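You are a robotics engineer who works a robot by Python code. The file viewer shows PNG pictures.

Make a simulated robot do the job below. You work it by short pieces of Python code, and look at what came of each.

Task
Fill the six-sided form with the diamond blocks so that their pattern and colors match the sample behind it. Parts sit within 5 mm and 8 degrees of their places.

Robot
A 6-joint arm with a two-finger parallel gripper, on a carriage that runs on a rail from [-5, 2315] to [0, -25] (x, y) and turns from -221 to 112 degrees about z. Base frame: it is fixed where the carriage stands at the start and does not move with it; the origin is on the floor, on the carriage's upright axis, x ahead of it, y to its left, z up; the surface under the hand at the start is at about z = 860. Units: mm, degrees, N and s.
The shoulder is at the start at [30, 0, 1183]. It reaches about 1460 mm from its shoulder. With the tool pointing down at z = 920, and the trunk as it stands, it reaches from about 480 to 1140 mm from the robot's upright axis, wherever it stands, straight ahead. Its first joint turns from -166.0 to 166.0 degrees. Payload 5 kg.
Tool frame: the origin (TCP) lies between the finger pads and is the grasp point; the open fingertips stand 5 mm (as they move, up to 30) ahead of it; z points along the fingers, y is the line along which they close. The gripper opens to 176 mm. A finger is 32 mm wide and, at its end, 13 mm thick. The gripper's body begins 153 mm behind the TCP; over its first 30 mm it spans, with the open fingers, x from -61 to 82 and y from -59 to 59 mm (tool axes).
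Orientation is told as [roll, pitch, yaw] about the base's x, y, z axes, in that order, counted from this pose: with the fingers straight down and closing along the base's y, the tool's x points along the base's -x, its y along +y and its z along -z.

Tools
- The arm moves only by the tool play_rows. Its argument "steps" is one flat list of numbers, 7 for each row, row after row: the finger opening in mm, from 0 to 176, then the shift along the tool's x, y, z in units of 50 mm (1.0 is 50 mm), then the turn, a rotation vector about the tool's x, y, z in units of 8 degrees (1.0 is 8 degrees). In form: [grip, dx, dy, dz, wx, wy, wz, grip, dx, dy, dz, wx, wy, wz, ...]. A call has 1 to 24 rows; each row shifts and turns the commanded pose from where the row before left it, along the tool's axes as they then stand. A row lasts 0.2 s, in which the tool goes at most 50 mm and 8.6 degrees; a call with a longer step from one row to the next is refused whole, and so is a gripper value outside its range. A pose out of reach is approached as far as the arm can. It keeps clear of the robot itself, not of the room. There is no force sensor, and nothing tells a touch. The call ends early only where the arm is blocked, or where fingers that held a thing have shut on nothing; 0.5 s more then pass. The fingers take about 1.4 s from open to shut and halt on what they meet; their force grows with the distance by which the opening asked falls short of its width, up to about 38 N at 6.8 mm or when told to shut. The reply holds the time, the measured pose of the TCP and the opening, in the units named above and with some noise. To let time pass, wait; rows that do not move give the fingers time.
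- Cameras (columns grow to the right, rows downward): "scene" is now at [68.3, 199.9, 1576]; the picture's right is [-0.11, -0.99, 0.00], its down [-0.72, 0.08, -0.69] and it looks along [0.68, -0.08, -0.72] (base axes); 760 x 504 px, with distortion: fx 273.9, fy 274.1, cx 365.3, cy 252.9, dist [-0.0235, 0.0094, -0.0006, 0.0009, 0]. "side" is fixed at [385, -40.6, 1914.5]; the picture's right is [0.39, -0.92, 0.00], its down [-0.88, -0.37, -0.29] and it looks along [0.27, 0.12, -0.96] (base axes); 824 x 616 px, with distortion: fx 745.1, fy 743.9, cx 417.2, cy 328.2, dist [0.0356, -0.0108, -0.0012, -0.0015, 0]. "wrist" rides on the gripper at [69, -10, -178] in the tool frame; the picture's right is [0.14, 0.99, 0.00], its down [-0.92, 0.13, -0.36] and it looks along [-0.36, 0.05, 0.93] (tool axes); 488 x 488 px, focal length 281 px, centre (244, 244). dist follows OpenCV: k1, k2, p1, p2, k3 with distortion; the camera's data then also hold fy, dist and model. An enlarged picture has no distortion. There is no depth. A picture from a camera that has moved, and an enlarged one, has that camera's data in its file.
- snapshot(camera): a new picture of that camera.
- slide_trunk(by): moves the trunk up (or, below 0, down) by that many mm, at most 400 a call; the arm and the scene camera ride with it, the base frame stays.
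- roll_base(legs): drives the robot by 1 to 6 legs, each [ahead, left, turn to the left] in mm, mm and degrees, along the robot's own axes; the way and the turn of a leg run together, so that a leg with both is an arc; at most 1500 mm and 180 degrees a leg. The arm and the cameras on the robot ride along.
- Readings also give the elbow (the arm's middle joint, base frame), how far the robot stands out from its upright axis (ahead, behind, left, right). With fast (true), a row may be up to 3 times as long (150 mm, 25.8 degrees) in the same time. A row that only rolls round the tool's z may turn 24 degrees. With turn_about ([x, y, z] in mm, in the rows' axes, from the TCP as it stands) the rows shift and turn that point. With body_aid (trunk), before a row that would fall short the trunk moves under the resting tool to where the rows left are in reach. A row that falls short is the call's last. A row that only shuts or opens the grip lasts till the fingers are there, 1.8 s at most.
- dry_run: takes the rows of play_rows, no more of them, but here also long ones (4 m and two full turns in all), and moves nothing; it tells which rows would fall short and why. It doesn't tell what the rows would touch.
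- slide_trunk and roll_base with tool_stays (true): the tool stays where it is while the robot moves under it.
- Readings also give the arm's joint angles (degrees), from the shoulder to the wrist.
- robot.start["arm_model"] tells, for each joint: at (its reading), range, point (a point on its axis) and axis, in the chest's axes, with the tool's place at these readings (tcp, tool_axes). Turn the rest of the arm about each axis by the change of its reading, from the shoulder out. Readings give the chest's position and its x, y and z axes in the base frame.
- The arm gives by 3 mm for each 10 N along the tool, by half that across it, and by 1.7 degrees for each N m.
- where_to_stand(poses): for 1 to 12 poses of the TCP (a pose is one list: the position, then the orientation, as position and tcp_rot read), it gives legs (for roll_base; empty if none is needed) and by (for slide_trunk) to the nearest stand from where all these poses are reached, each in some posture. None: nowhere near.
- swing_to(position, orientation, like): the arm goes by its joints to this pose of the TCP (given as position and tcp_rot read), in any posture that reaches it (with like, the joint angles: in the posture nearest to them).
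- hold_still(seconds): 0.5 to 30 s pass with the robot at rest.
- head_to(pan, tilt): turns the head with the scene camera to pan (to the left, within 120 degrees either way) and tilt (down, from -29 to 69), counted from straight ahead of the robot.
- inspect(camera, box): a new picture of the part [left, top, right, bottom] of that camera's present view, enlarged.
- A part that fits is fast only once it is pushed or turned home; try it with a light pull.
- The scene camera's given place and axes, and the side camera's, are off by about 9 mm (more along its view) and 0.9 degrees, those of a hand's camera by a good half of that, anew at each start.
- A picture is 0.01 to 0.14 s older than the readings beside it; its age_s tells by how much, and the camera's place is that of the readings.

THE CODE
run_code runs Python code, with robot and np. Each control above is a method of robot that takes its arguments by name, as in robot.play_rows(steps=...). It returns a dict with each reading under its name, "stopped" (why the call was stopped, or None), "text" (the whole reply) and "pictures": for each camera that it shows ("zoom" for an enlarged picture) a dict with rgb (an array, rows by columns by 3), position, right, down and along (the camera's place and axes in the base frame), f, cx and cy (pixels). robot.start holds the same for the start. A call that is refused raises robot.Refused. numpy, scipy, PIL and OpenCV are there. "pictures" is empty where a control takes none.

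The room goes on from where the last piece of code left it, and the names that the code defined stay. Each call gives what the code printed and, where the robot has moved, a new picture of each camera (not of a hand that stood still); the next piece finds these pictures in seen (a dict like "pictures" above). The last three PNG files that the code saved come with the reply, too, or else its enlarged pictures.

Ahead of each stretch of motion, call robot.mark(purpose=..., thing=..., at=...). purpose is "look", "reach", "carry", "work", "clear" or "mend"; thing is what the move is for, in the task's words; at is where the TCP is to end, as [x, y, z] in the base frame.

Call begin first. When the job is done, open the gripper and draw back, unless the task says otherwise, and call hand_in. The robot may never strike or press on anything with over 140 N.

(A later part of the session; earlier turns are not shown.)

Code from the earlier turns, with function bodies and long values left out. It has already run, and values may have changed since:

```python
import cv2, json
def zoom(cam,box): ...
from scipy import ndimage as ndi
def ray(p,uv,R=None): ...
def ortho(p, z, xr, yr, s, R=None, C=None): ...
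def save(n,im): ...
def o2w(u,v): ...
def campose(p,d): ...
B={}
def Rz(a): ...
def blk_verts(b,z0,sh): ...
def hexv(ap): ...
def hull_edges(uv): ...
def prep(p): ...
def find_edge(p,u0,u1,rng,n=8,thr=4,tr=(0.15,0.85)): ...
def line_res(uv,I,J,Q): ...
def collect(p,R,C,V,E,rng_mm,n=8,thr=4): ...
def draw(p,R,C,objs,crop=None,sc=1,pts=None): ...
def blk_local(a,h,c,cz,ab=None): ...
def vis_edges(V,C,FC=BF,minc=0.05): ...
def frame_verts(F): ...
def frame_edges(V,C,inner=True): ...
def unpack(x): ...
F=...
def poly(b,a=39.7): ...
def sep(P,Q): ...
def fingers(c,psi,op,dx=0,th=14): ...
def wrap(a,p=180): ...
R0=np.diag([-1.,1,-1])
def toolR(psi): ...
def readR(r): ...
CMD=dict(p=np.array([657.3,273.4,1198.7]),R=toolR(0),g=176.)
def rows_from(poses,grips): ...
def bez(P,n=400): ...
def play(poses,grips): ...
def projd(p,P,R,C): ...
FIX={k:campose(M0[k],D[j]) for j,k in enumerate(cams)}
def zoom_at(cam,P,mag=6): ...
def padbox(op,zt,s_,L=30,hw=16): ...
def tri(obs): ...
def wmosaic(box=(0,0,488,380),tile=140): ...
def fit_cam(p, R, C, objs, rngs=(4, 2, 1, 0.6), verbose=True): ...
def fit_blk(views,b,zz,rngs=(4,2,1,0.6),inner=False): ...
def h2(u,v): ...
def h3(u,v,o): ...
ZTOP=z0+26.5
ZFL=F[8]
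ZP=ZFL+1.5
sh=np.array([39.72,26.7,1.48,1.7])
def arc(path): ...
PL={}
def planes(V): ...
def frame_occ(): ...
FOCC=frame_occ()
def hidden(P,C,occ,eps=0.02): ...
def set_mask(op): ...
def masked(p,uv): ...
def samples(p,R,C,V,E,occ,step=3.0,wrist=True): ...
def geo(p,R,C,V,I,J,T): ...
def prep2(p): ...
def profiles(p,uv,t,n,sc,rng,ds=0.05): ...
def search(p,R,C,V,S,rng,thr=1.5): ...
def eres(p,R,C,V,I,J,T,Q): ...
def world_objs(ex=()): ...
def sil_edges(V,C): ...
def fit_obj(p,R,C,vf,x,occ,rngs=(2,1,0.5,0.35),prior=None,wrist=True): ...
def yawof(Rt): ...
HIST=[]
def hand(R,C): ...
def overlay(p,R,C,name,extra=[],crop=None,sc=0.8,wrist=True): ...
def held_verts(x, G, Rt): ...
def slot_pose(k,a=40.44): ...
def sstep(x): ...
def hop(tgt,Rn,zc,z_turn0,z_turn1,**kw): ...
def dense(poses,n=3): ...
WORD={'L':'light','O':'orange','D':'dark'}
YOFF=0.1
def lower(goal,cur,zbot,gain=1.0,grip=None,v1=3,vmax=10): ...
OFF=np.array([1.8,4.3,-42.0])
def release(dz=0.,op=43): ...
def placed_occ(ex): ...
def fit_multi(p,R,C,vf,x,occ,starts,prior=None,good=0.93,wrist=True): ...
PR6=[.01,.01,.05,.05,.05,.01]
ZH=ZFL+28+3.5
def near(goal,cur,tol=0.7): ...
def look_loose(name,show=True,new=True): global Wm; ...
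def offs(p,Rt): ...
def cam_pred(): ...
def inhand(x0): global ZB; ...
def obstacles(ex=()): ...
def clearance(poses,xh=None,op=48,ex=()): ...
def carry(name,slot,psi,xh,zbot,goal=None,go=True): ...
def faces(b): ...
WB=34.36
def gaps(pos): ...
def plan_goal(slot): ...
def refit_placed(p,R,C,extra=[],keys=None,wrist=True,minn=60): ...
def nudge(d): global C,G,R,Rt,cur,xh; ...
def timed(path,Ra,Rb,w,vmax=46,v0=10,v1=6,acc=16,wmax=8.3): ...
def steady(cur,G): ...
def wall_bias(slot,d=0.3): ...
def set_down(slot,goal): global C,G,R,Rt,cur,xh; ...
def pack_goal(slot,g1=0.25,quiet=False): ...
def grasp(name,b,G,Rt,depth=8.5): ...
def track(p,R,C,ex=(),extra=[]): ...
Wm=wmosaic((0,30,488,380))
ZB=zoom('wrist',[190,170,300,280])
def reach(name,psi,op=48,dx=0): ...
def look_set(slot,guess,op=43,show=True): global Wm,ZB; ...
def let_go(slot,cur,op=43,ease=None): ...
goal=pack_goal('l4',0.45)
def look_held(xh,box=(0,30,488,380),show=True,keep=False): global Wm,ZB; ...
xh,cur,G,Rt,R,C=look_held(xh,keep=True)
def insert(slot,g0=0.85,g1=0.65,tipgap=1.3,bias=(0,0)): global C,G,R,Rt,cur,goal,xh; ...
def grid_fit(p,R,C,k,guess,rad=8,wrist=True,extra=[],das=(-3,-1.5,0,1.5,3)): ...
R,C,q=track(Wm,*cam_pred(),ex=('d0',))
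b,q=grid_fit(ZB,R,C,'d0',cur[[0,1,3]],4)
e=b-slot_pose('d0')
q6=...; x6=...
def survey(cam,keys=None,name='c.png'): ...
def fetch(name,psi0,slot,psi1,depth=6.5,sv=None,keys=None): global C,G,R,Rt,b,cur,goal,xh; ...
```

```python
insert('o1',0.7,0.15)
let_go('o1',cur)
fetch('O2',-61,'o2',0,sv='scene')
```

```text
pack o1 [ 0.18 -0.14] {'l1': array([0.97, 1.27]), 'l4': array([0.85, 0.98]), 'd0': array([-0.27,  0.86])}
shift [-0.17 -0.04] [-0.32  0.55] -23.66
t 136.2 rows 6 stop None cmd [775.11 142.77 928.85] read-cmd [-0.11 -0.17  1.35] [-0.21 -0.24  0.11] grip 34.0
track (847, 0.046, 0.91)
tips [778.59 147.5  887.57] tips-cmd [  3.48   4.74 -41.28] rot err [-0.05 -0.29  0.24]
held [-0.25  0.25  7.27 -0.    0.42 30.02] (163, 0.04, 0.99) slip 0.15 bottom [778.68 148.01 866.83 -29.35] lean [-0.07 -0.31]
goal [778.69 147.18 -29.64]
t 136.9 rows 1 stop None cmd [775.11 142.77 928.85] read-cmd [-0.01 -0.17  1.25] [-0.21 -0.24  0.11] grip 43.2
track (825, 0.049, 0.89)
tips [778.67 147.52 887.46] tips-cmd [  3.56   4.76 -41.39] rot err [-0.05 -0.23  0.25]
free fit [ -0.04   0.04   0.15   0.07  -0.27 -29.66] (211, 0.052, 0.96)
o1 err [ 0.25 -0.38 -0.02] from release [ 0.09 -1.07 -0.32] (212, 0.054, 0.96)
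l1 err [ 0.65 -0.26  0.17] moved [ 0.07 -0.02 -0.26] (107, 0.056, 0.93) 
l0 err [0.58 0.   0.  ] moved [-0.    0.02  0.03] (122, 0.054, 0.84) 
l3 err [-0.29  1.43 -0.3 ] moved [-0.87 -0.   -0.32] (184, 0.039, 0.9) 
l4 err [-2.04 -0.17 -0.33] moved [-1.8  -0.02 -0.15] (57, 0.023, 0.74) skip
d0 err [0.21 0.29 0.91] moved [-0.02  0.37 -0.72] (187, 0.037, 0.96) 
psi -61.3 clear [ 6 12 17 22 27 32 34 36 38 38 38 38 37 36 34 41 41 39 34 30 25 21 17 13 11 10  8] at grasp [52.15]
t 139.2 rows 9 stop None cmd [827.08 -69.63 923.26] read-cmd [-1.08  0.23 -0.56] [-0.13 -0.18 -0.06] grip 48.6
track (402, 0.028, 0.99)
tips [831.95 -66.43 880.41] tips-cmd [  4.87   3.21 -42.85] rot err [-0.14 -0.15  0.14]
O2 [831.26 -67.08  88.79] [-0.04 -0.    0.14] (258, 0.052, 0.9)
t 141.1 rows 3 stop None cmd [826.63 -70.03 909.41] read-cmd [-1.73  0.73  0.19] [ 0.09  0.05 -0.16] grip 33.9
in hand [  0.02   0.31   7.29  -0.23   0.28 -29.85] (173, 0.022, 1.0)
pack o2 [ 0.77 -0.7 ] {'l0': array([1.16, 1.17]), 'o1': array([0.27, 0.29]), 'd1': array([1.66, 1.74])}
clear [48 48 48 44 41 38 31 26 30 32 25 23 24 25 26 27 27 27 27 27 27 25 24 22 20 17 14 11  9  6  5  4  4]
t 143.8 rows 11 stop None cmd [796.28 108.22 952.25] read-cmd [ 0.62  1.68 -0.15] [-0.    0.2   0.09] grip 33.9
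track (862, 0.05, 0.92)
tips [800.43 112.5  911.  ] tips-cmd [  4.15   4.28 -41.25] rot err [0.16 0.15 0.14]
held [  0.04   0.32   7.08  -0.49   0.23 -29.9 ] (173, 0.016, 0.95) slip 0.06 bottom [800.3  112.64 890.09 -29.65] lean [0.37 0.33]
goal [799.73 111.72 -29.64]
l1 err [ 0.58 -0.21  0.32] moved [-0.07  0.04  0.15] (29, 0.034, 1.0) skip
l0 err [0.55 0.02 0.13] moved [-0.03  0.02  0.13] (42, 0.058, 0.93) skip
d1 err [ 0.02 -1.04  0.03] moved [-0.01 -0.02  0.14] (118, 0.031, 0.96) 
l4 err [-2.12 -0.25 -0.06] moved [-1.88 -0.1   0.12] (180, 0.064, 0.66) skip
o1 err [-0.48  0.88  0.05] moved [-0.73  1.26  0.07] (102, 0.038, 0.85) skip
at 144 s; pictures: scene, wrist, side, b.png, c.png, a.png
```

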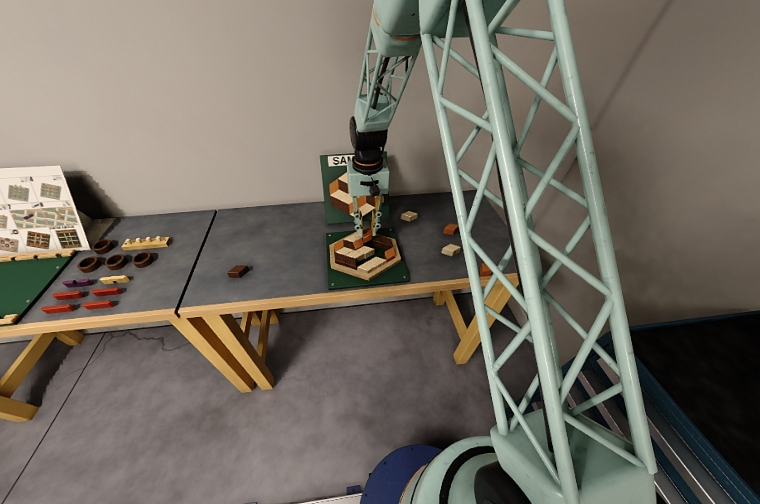

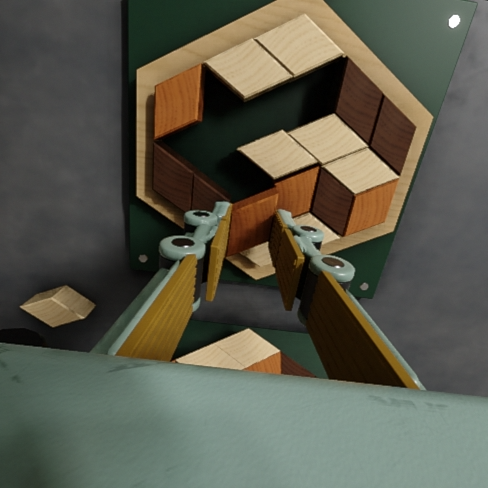

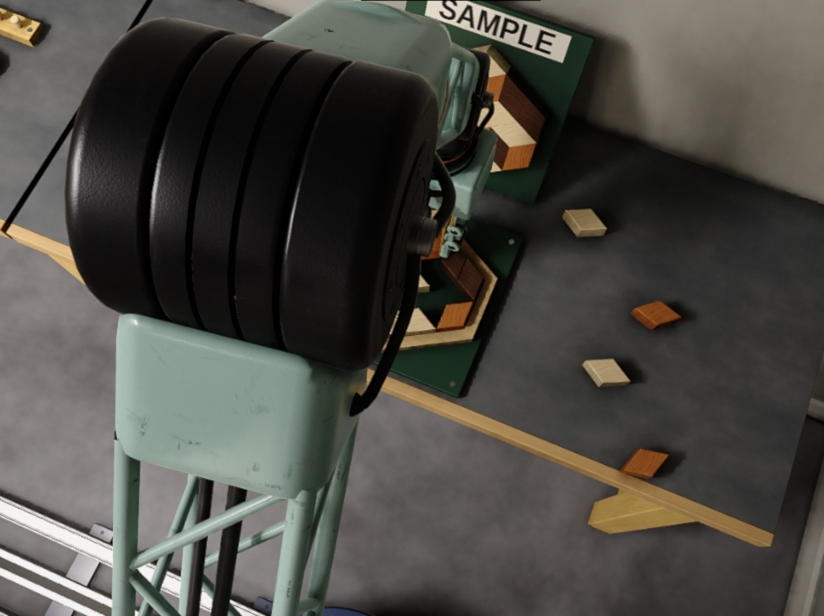

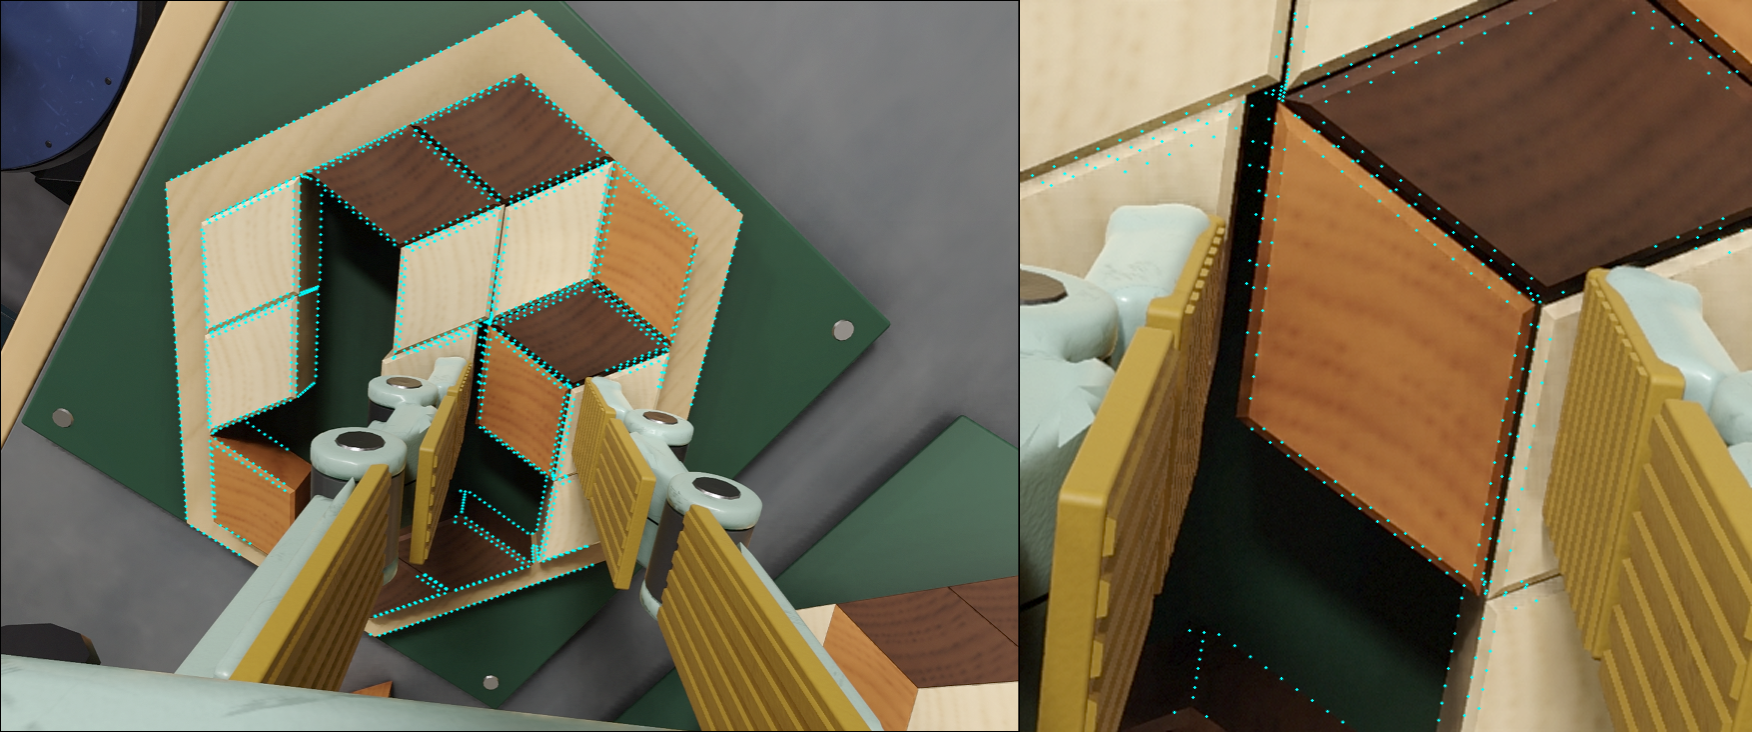

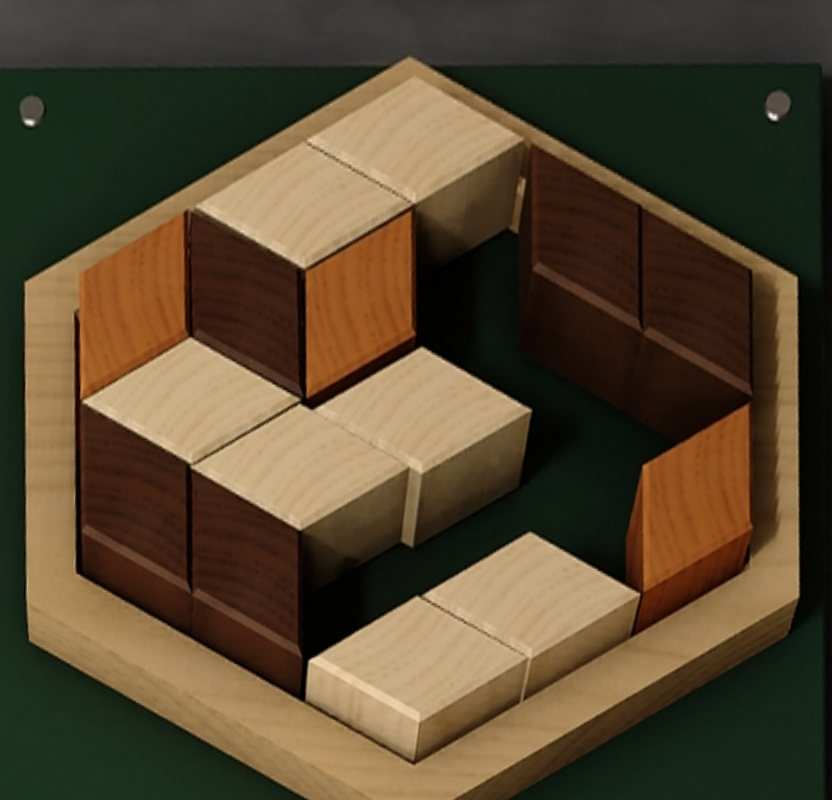

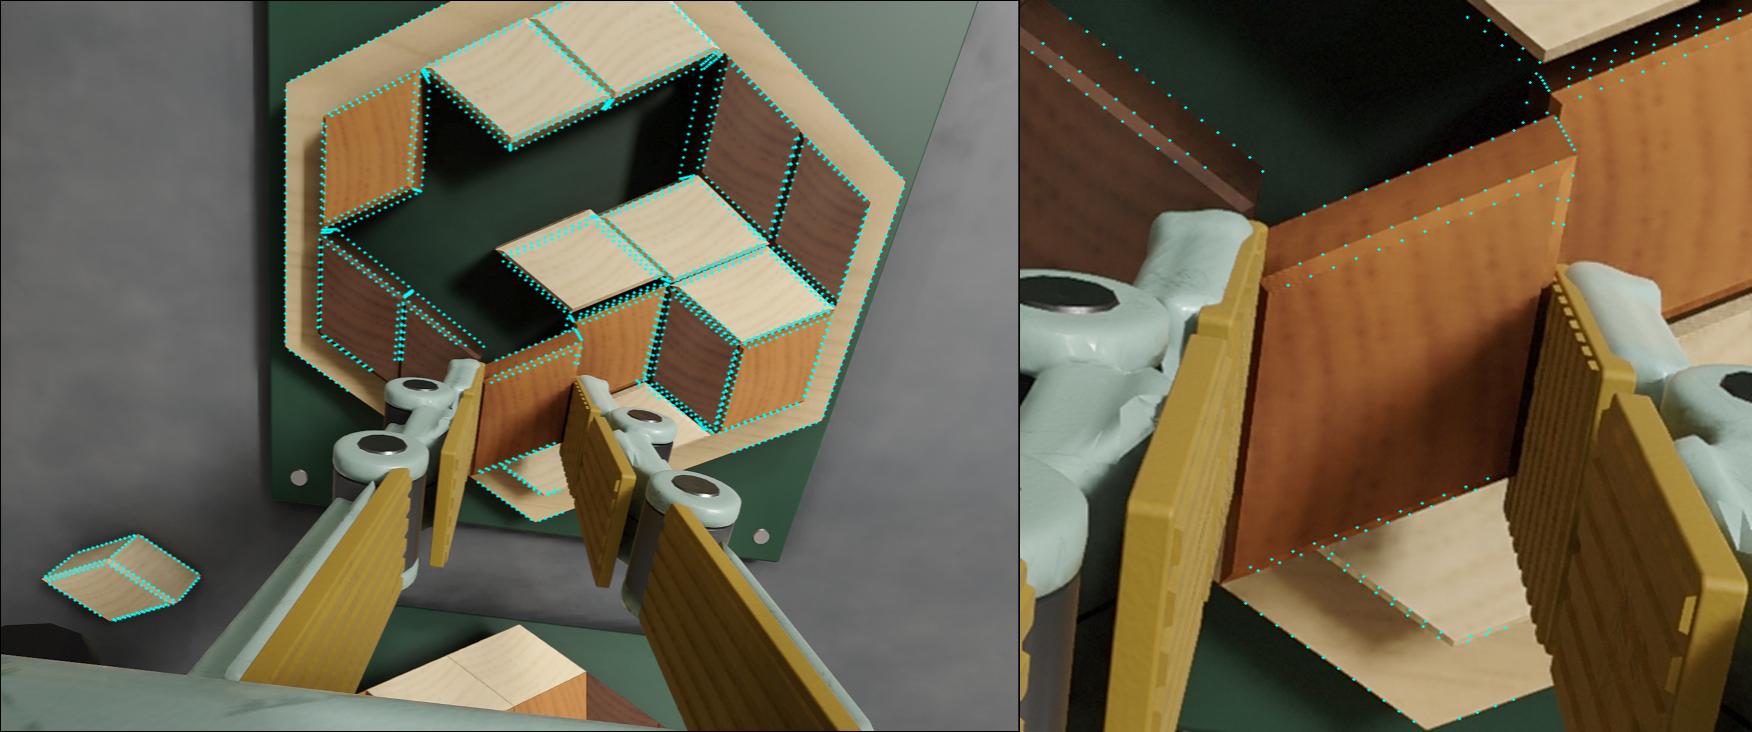

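```python
hv=[held_verts(xh,G,Rt)]
for k in('l4','l3','o1'):
    b,q=grid_fit(Wm,R,C,k,PL[k],4,extra=hv); e=b-slot_pose(k); print(k,e[:2],wrap(e[2]),q)
    if k!='o1': PL[k]=b
def look_set(slot,guess,op=43,show=True):
    global Wm,ZB
    set_mask(op); PL[slot]=np.array(guess,float)
    Wm=wmosaic((0,30,488,380)); R,C,q=track(Wm,*cam_pred(),ex=(slot,)); print('track',q); G,Rt=hand(R,C)
    ZB=zoom('wrist',[195,170,305,280]); set_mask(op+5)
    b,q=grid_fit(ZB,R,C,slot,guess,6); PL[slot]=b
    x6,q6=fit_obj(ZB,R,C,lambda x:held_verts(x,np.r_[b[:2],ZFL+28],R0),[0,0,0,0,0,b[2]],placed_occ(slot),rngs=(0.4,0.3),prior=PR6); print('free fit',x6,q6)
    e=b-slot_pose(slot); e[2]=wrap(e[2]); print(slot,'err',e,'from release',b-guess,q); set_mask(op)
    if show: save('b.png',np.hstack([cv2.resize(overlay(Wm,R,C,None,[],None,0.6),(1020,732)),overlay(ZB,R,C,None,[],None,1.5)]))
    assert abs(x6[2])<1.6
    return q,R,C
insert('o2',0.8,0.5,tipgap=1.8)
let_go('o2',cur,op=37)
```

```text
l4 [-2.97 -1.73] -0.211325121636861 (200, 0.044, 0.93)
l3 [-0.32  1.55] -0.1898842208430267 (200, 0.044, 0.88)
o1 [-0.48  0.9 ] 0.1339362029605553 (146, 0.044, 0.8)
pack o2 [ 1.18 -0.7 ] {'l0': array([1.16, 1.17]), 'o1': array([0.27, 0.29]), 'd1': array([1.68, 1.7 ])}
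shift [-0.2  -0.42] [0.35 0.  ] -22.68
t 145.3 rows 6 stop None cmd [796.43 107.8  929.58] read-cmd [-1.13  0.3  -0.28] [-0.1  -0.3  -0.02] grip 33.9
track (877, 0.046, 0.92)
tips [799.79 111.8  888.35] tips-cmd [  3.35   4.   -41.23] rot err [ 0.09 -0.35  0.12]
held [  0.04   0.32   7.08  -0.49   0.23 -29.9 ] (173, 0.022, 0.92) slip 0.07 bottom [799.84 111.91 867.43 -29.66] lean [-0.12  0.4 ]
goal [800.13 111.72 -29.64]
t 146.0 rows 1 stop None cmd [796.43 107.8  929.58] read-cmd [1.47 0.9  0.52] [-0.1  -0.1  -0.12] grip 37.3
track (885, 0.05, 0.91)
tips [800.94 111.57 888.34] tips-cmd [  4.5    3.77 -41.24] rot err [ 0.07 -0.17  0.1 ]
free fit [ -0.01   0.    -0.    -0.    -0.04 -28.67] (242, 0.02, 0.91)
o2 err [ 0.68 -0.46  0.97] from release [-0.21  0.04  1.  ] (242, 0.021, 0.92)
l0 err [0.58 0.04 0.13] moved [-0.    0.03  0.12] (112, 0.045, 0.94) 
d1 err [-0.06 -1.06 -0.02] moved [-0.08 -0.02 -0.04] (96, 0.036, 0.93) skip
l4 err [-2.97 -1.74 -0.25] moved [ 0.   -0.01 -0.04] (200, 0.051, 0.97) 
o1 err [0.26 0.03 0.03] moved [0.01 0.41 0.05] (149, 0.053, 0.85)
at 146 s; pictures: scene, wrist, side, a.png, b.png
```

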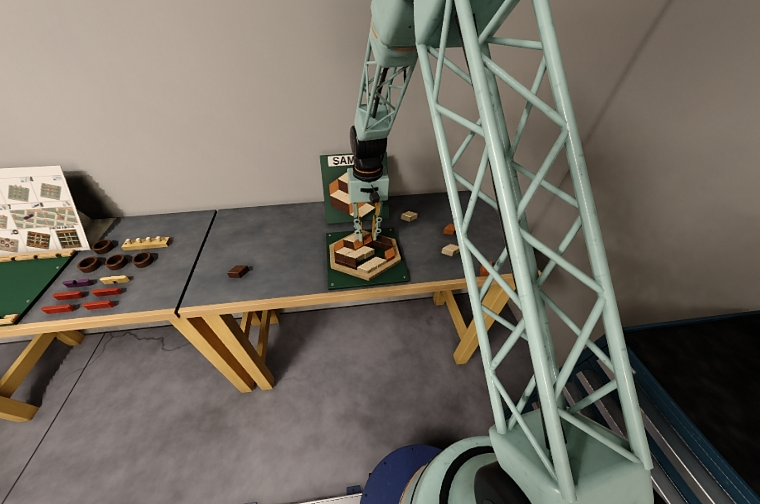

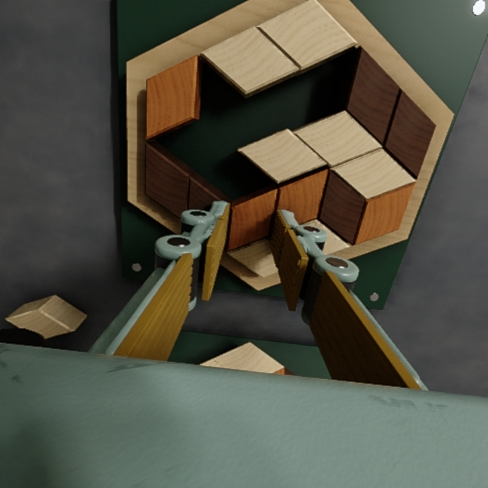

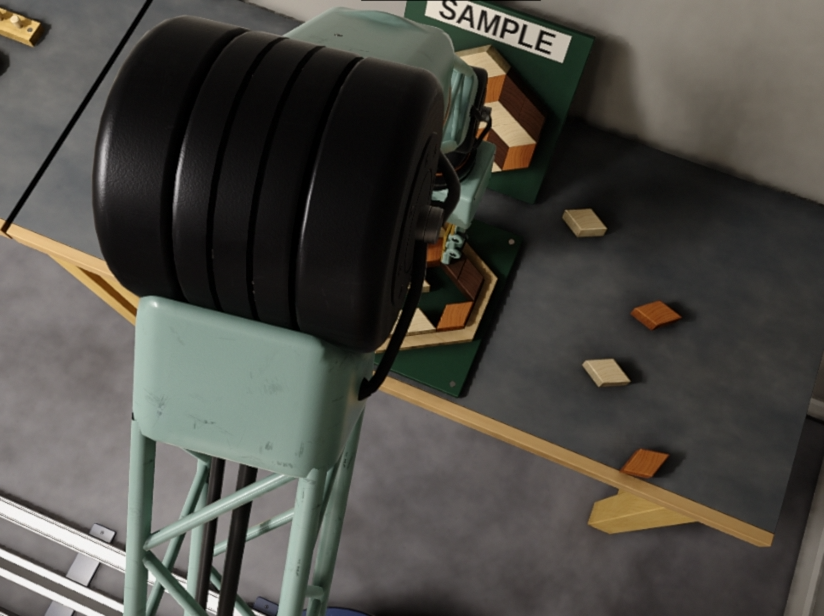

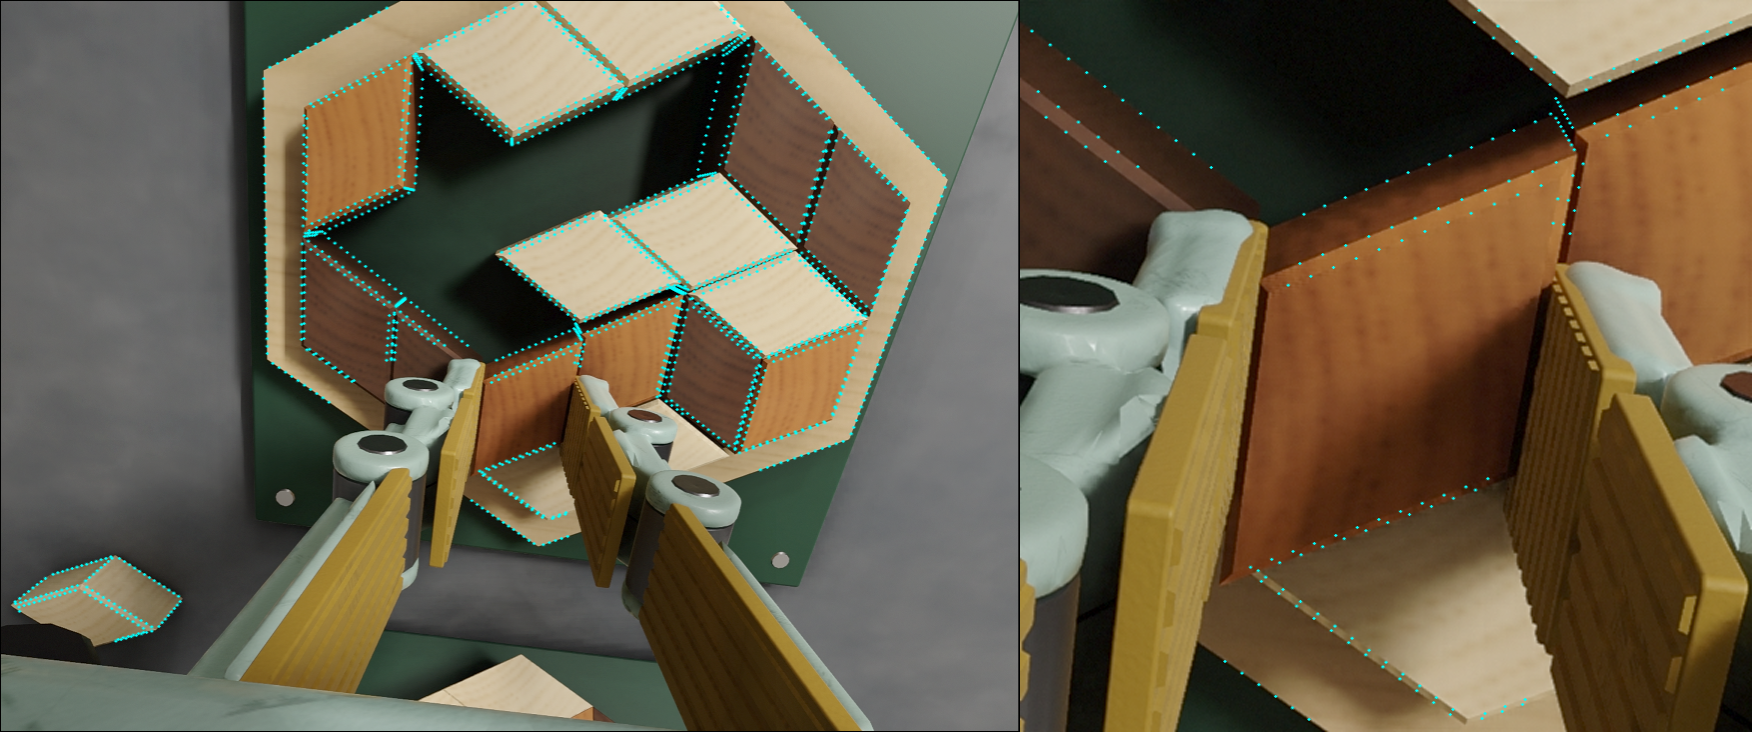

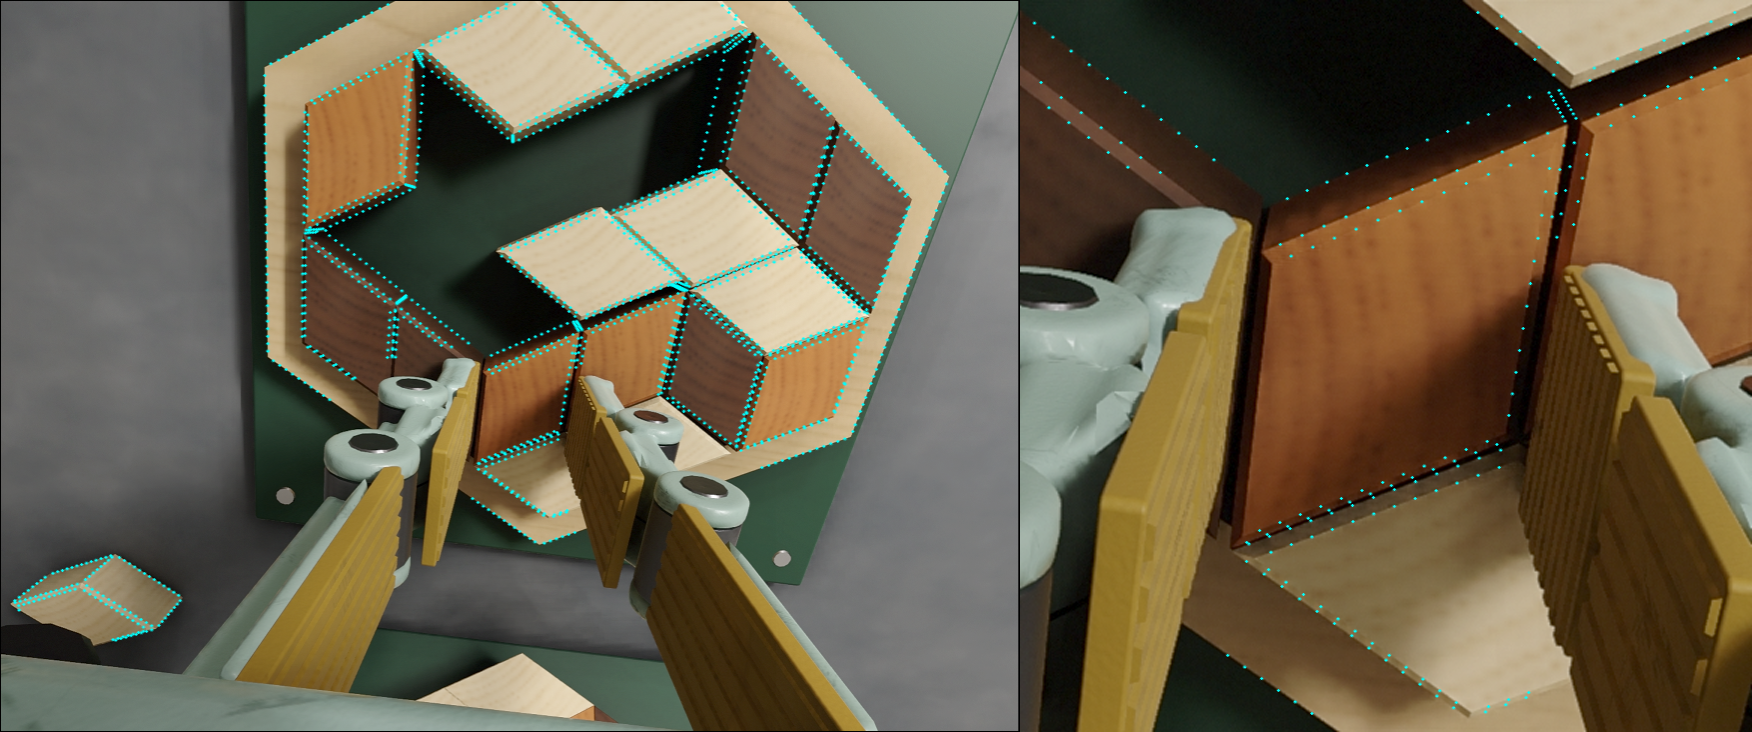

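```python
n3=Rz(30+F[2])[:,0]; t3=Rz(-60+F[2])[:,0]; c4=np.r_[PL['l4'][:2],0]
gap=(PL['o1'][:2]-PL['l4'][:2])@n3[:2]-WB; print(gap)
Rn=toolR(-60+F[2]-YOFF)
Gp=c4+n3*(-WB/2-5-13-31.7)+t3*9+[0,0,876.5]; tgt=Gp-offs(Gp,Rn)
dirv=n3-t3*np.tan(np.radians(33)); end=tgt+dirv*(5+gap)
poses=hop(tgt,Rn,CMD['p'][2]+28,CMD['p'][2]+5,CMD['p'][2]+3)
ob=obstacles(); cl=[]
for p_,R_ in dense(poses):
    G_=p_+offs(p_,R_); fs=[np.array([[-16,a],[16,a],[16,a+14],[-16,a+14]])@Rz(yawof(R_))[:2,:2].T+G_[:2] for a in(31,-45)]
    cl.append(min(max(sep(P,Q),G_[2]-zt) for P in fs for Q,zt in ob))
print(np.round(cl)); assert min(cl[1:])>3
poses+=[(tgt+(end-tgt)*f,Rn) for f in (0.25,0.55,0.8,0.95,1)]
robot.mark(purpose='mend',thing='centre light diamond block',at=[float(v) for v in end])
play(poses,[37]*2+[62]*(len(poses)-2))
set_mask(62); Wm=wmosaic((0,30,488,380)); R,C,q=track(Wm,*cam_pred(),ex=('l4',)); print(q); G,Rt=hand(R,C); HIST.pop()
b,q=grid_fit(Wm,R,C,'l4',slot_pose('l4'),4); e=b-slot_pose('l4'); print(e,q)
if q[2]>0.8: PL['l4']=b
overlay(Wm,R,C,'a.png',crop=[400,250,1300,950],sc=1.3); z=survey('scene')
```

```text
4.348103377767842
[ 6. 11. 15. 17. 19. 21. 22. 23. 24. 24. 24. 24. 24. 23. 23. 22. 22. 21. 19. 18. 16. 13. 10.  7.  3.  3.  5.  5.  5.  4.]
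Traceback (most recent call last):
  File "code54", line 12, in <module>
    print(np.round(cl)); assert min(cl[1:])>3
                                ^^^^^^^^^^^^^
AssertionError
at 146 s; pictures: none, as the robot has not moved
```

```python
p0=CMD['p']; zc=p0[2]+28; top=tgt+[0,0,11]
path=np.vstack([bez([p0,[p0[0],p0[1],zc-8],[p0[0],p0[1],zc],[top[0],top[1],zc],[top[0],top[1],zc-8],top]),np.linspace(top,tgt,40)[1:]])
s=arc(path); poses=timed(path,CMD['R'],Rn,np.clip((s-0.04)/(0.85-0.04),0,1),v1=10)
cl=[]
for p_,R_ in dense(poses):
    G_=p_+offs(p_,R_); fs=[np.array([[-16,a],[16,a],[16,a+14],[-16,a+14]])@Rz(yawof(R_))[:2,:2].T+G_[:2] for a in(31,-45)]
    cl.append(min(max(sep(P,Q),G_[2]-zt) for P in fs for Q,zt in ob))
print(np.round(cl)); assert min(cl[1:])>3
poses+=[(tgt+(end-tgt)*f,Rn) for f in (0.25,0.55,0.8,0.95,1)]
robot.mark(purpose='mend',thing='centre light diamond block',at=[float(v) for v in end])
play(poses,[37]*2+[62]*(len(poses)-2))
set_mask(62); Wm=wmosaic((0,30,488,380)); R,C,q=track(Wm,*cam_pred(),ex=('l4',)); print(q); G,Rt=hand(R,C); HIST.pop()
b,q=grid_fit(Wm,R,C,'l4',slot_pose('l4'),4); e=b-slot_pose('l4'); print(e,q)
if q[2]>0.8: PL['l4']=b
overlay(Wm,R,C,'a.png',crop=[400,250,1300,950],sc=1.3); z=survey('scene')
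```

```text
[ 6. 11. 15. 17. 20. 22. 23. 24. 24. 25. 25. 25. 25. 25. 25. 25. 25. 24. 23. 22. 21. 18. 16. 13.  8.  4.  5.  5.  5.  4.]
t 149.5 rows 15 stop None cmd [694.21  93.2  918.15] read-cmd [-0.41  0.2  -0.15] [ 0.12  0.19 -0.16] grip 62.4
(930, 0.052, 0.88)
tips [696.73  96.79 876.1 ] tips-cmd [  2.52   3.6  -42.05] rot err [0.12 0.07 0.05]
[1.07 0.76 0.05] (68, 0.061, 0.97)
at 149 s; pictures: scene, wrist, side, a.png, c.png
```

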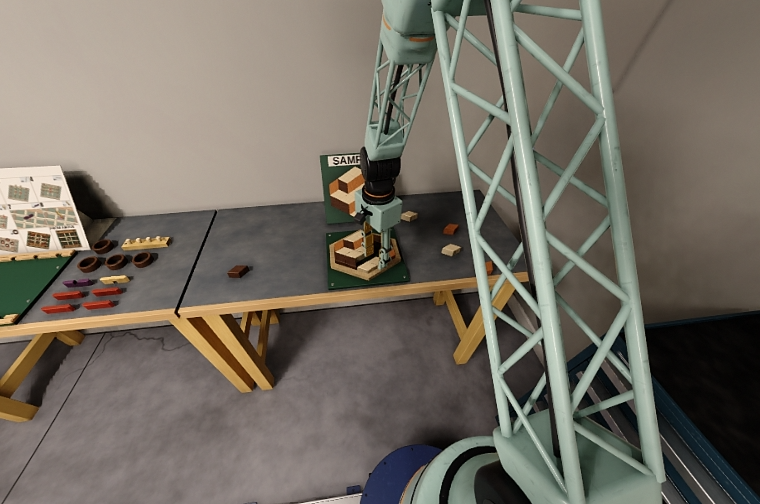

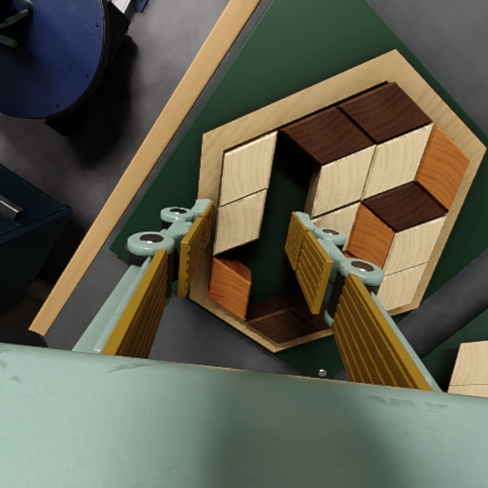

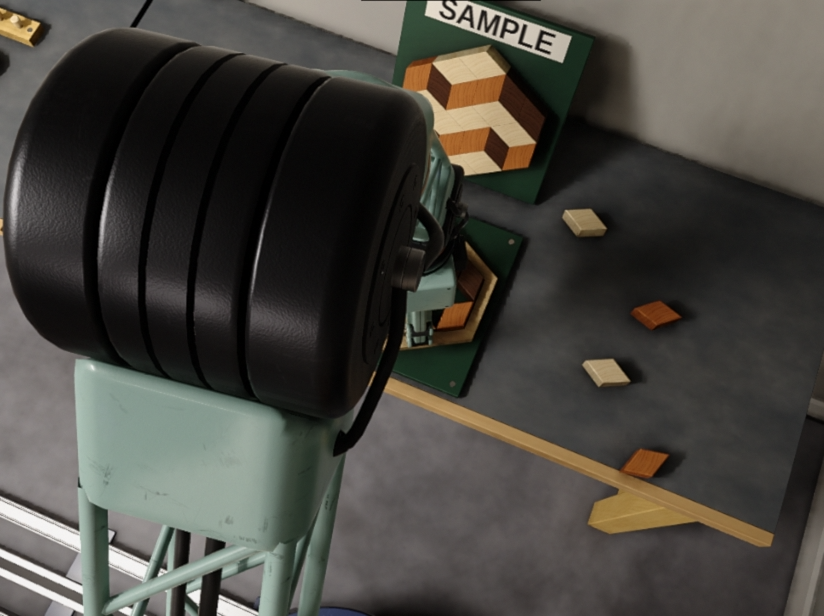

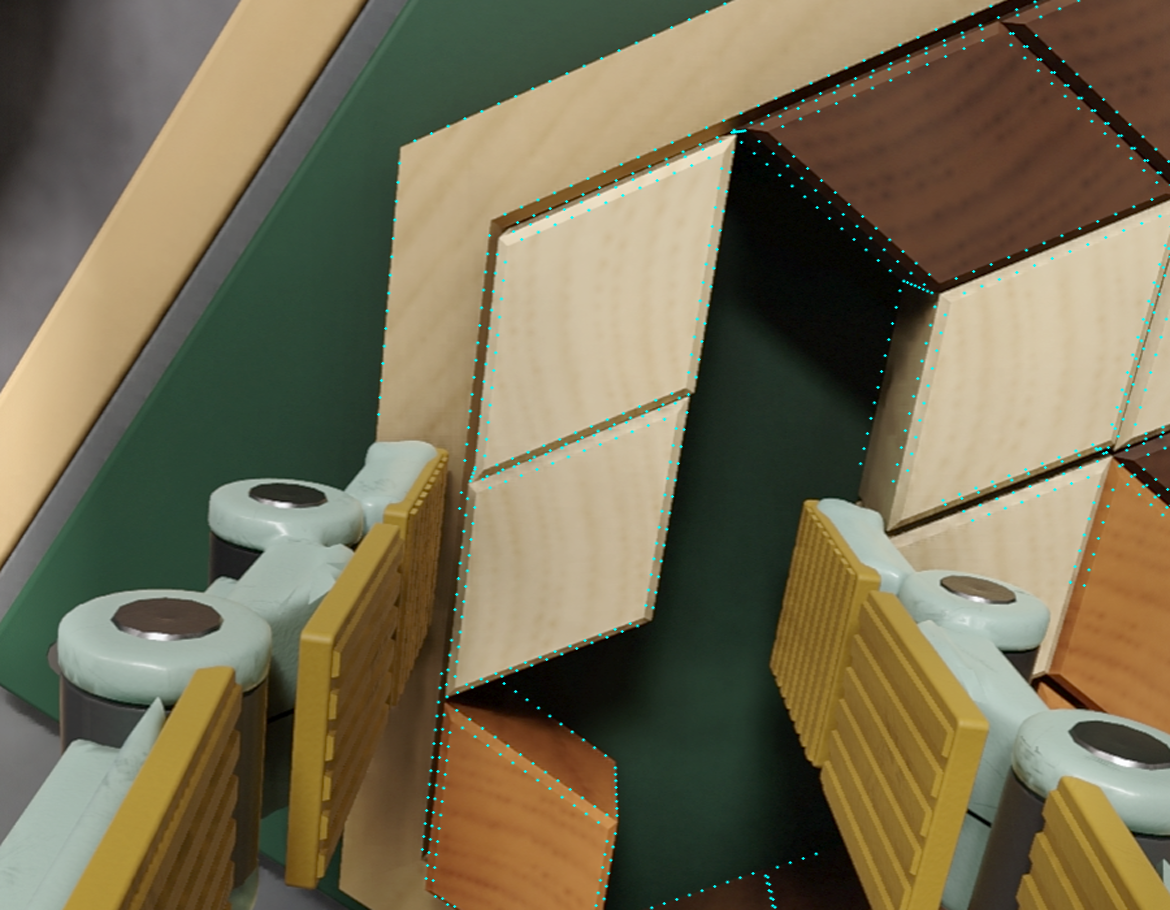

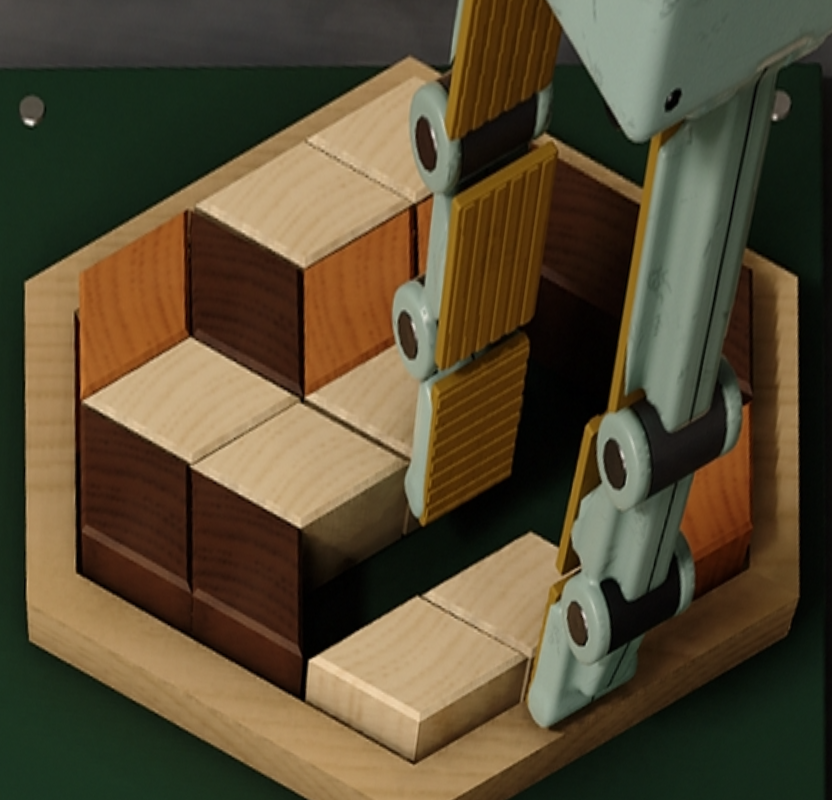

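```python
PRE=None
def reach(name,psi,op=48):
    global PRE
    b=B[name]; o=min((-30,30),key=lambda o:abs(wrap(b[2]+o-psi))); psi=psi+wrap(b[2]+o-psi)
    tgt=np.array([b[0],b[1],ZTOP+8]); tgt=tgt-offs(tgt,toolR(psi))
    z_free=ZFL+28+4-OFF[2]; p0=CMD['p'].copy(); pre=[]
    if PRE is not None: CMD['p']=p0+PRE; pre=[(CMD['p'].copy(),CMD['R'])]
    try: poses=pre+hop(tgt,toolR(psi-YOFF),z_free+42,max(z_free,CMD['p'][2]+5),tgt[2]+2)
    finally: CMD['p']=p0
    cl=clearance(dense(poses),None,op); cg=clearance([(tgt-[0,0,18],poses[-1][1])],None,op,ex=(name,)); print('psi',round(psi,1),'clear',cl.round(0).astype(int),'at grasp',cg)
    print([(q-p0).round(1) for q,_ in poses[:3]])
    assert cl[6+3*len(pre):].min()>4 and cg[0]>4
    robot.mark(purpose='reach',thing=WORD[name[0]]+' diamond block',at=[float(v) for v in tgt-[0,0,15]]); PRE=None
    k=2+2*len(pre)
    return play(poses,[CMD['g']]*k+[op]*(len(poses)-k))
PRE=-n3*3+[0,0,3]
fetch('O5',-79,'o3',-60,depth=6,sv='scene',keys=['l4','l3'])
```

```text
psi -79.0 clear [-8 -7 -6 -2  4  9 14 19 24 27 29 32 33 34 36 36 37 51 51 75 63 50 49 49 48 47 46 45 43 42 39 37 34 31 27 24 20 16 12 11  9  8] at grasp [99]
[array([-2.6, -1.5,  3. ]), array([-3.1, -4.1, 18.4]), array([ -7.5, -28.1,  33.7])]
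t 152.7 rows 14 stop None cmd [ 623.47 -280.3   923.38] read-cmd [ 0.93 -0.2  -1.28] [ 0.02 -0.1   0.03] grip 48.5
l4 err [1.4  0.61 0.04] moved [ 0.33 -0.14 -0.01] (207, 0.048, 0.97) 
l3 err [0.57 1.5  0.5 ] moved [ 0.89 -0.05  0.69] (190, 0.055, 0.88) 
track (161, 0.044, 1.0)
tips [ 628.19 -280.57  879.77] tips-cmd [  4.72  -0.27 -43.62] rot err [ 0.07 -0.29  0.16]
O5 [ 626.98 -280.58  130.94] [-0.01  0.05 -0.03] (258, 0.042, 0.95)
t 154.1 rows 3 stop None cmd [ 622.6  -280.29  910.6 ] read-cmd [ 1.    1.19 -0.4 ] [ 0.02 -0.1   0.12] grip 34.0
in hand [ 1.17  0.32  5.99 -0.24  0.17 30.16] (201, 0.023, 0.99)
pack o3 [0.57 0.29] {'l3': array([1.83, 2.17]), 'l7': array([0.55, 0.87]), 'd4': array([1.1 , 1.27])}
clear [99 99 99 99 71 67 59 50 47 50 47 41 35 42 48 54 60 66 62 46 41 39 29 27 27 26 26 25 24 23 22 20 19 17 15 13 11  8  6  5  4  3]
t 157.3 rows 14 stop None cmd [694.39 144.32 953.55] read-cmd [0.31 0.48 0.25] [ 0.17  0.1  -0.1 ] grip 34.0
track (626, 0.062, 0.85)
tips [696.44 149.37 911.21] tips-cmd [  2.04   5.05 -42.34] rot err [ 0.2  -0.1   0.04]
held [ 1.08  0.29  6.3  -0.54  0.49 30.11] (201, 0.022, 1.0) slip 0.06 bottom [696.92 148.74 889.51 -29.75] lean [ 0.61 -0.36]
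goal [698.2  147.09 -29.64]
l7 err [ 0.13 -0.16  0.23] moved [-0.   -0.02 -0.23] (85, 0.042, 1.0) skip
d4 err [-0.02  0.56 -0.04] moved [-0.17 -0.01 -0.3 ] (215, 0.065, 0.97) 
l3 err [0.18 1.56 0.53] moved [-0.39  0.06  0.03] (65, 0.027, 0.86) skip
l4 err [ 1.2   0.65 -0.13] moved [-0.2   0.03 -0.17] (59, 0.039, 0.71) skip
at 157 s; pictures: scene, wrist, side, c.png, a.png
```

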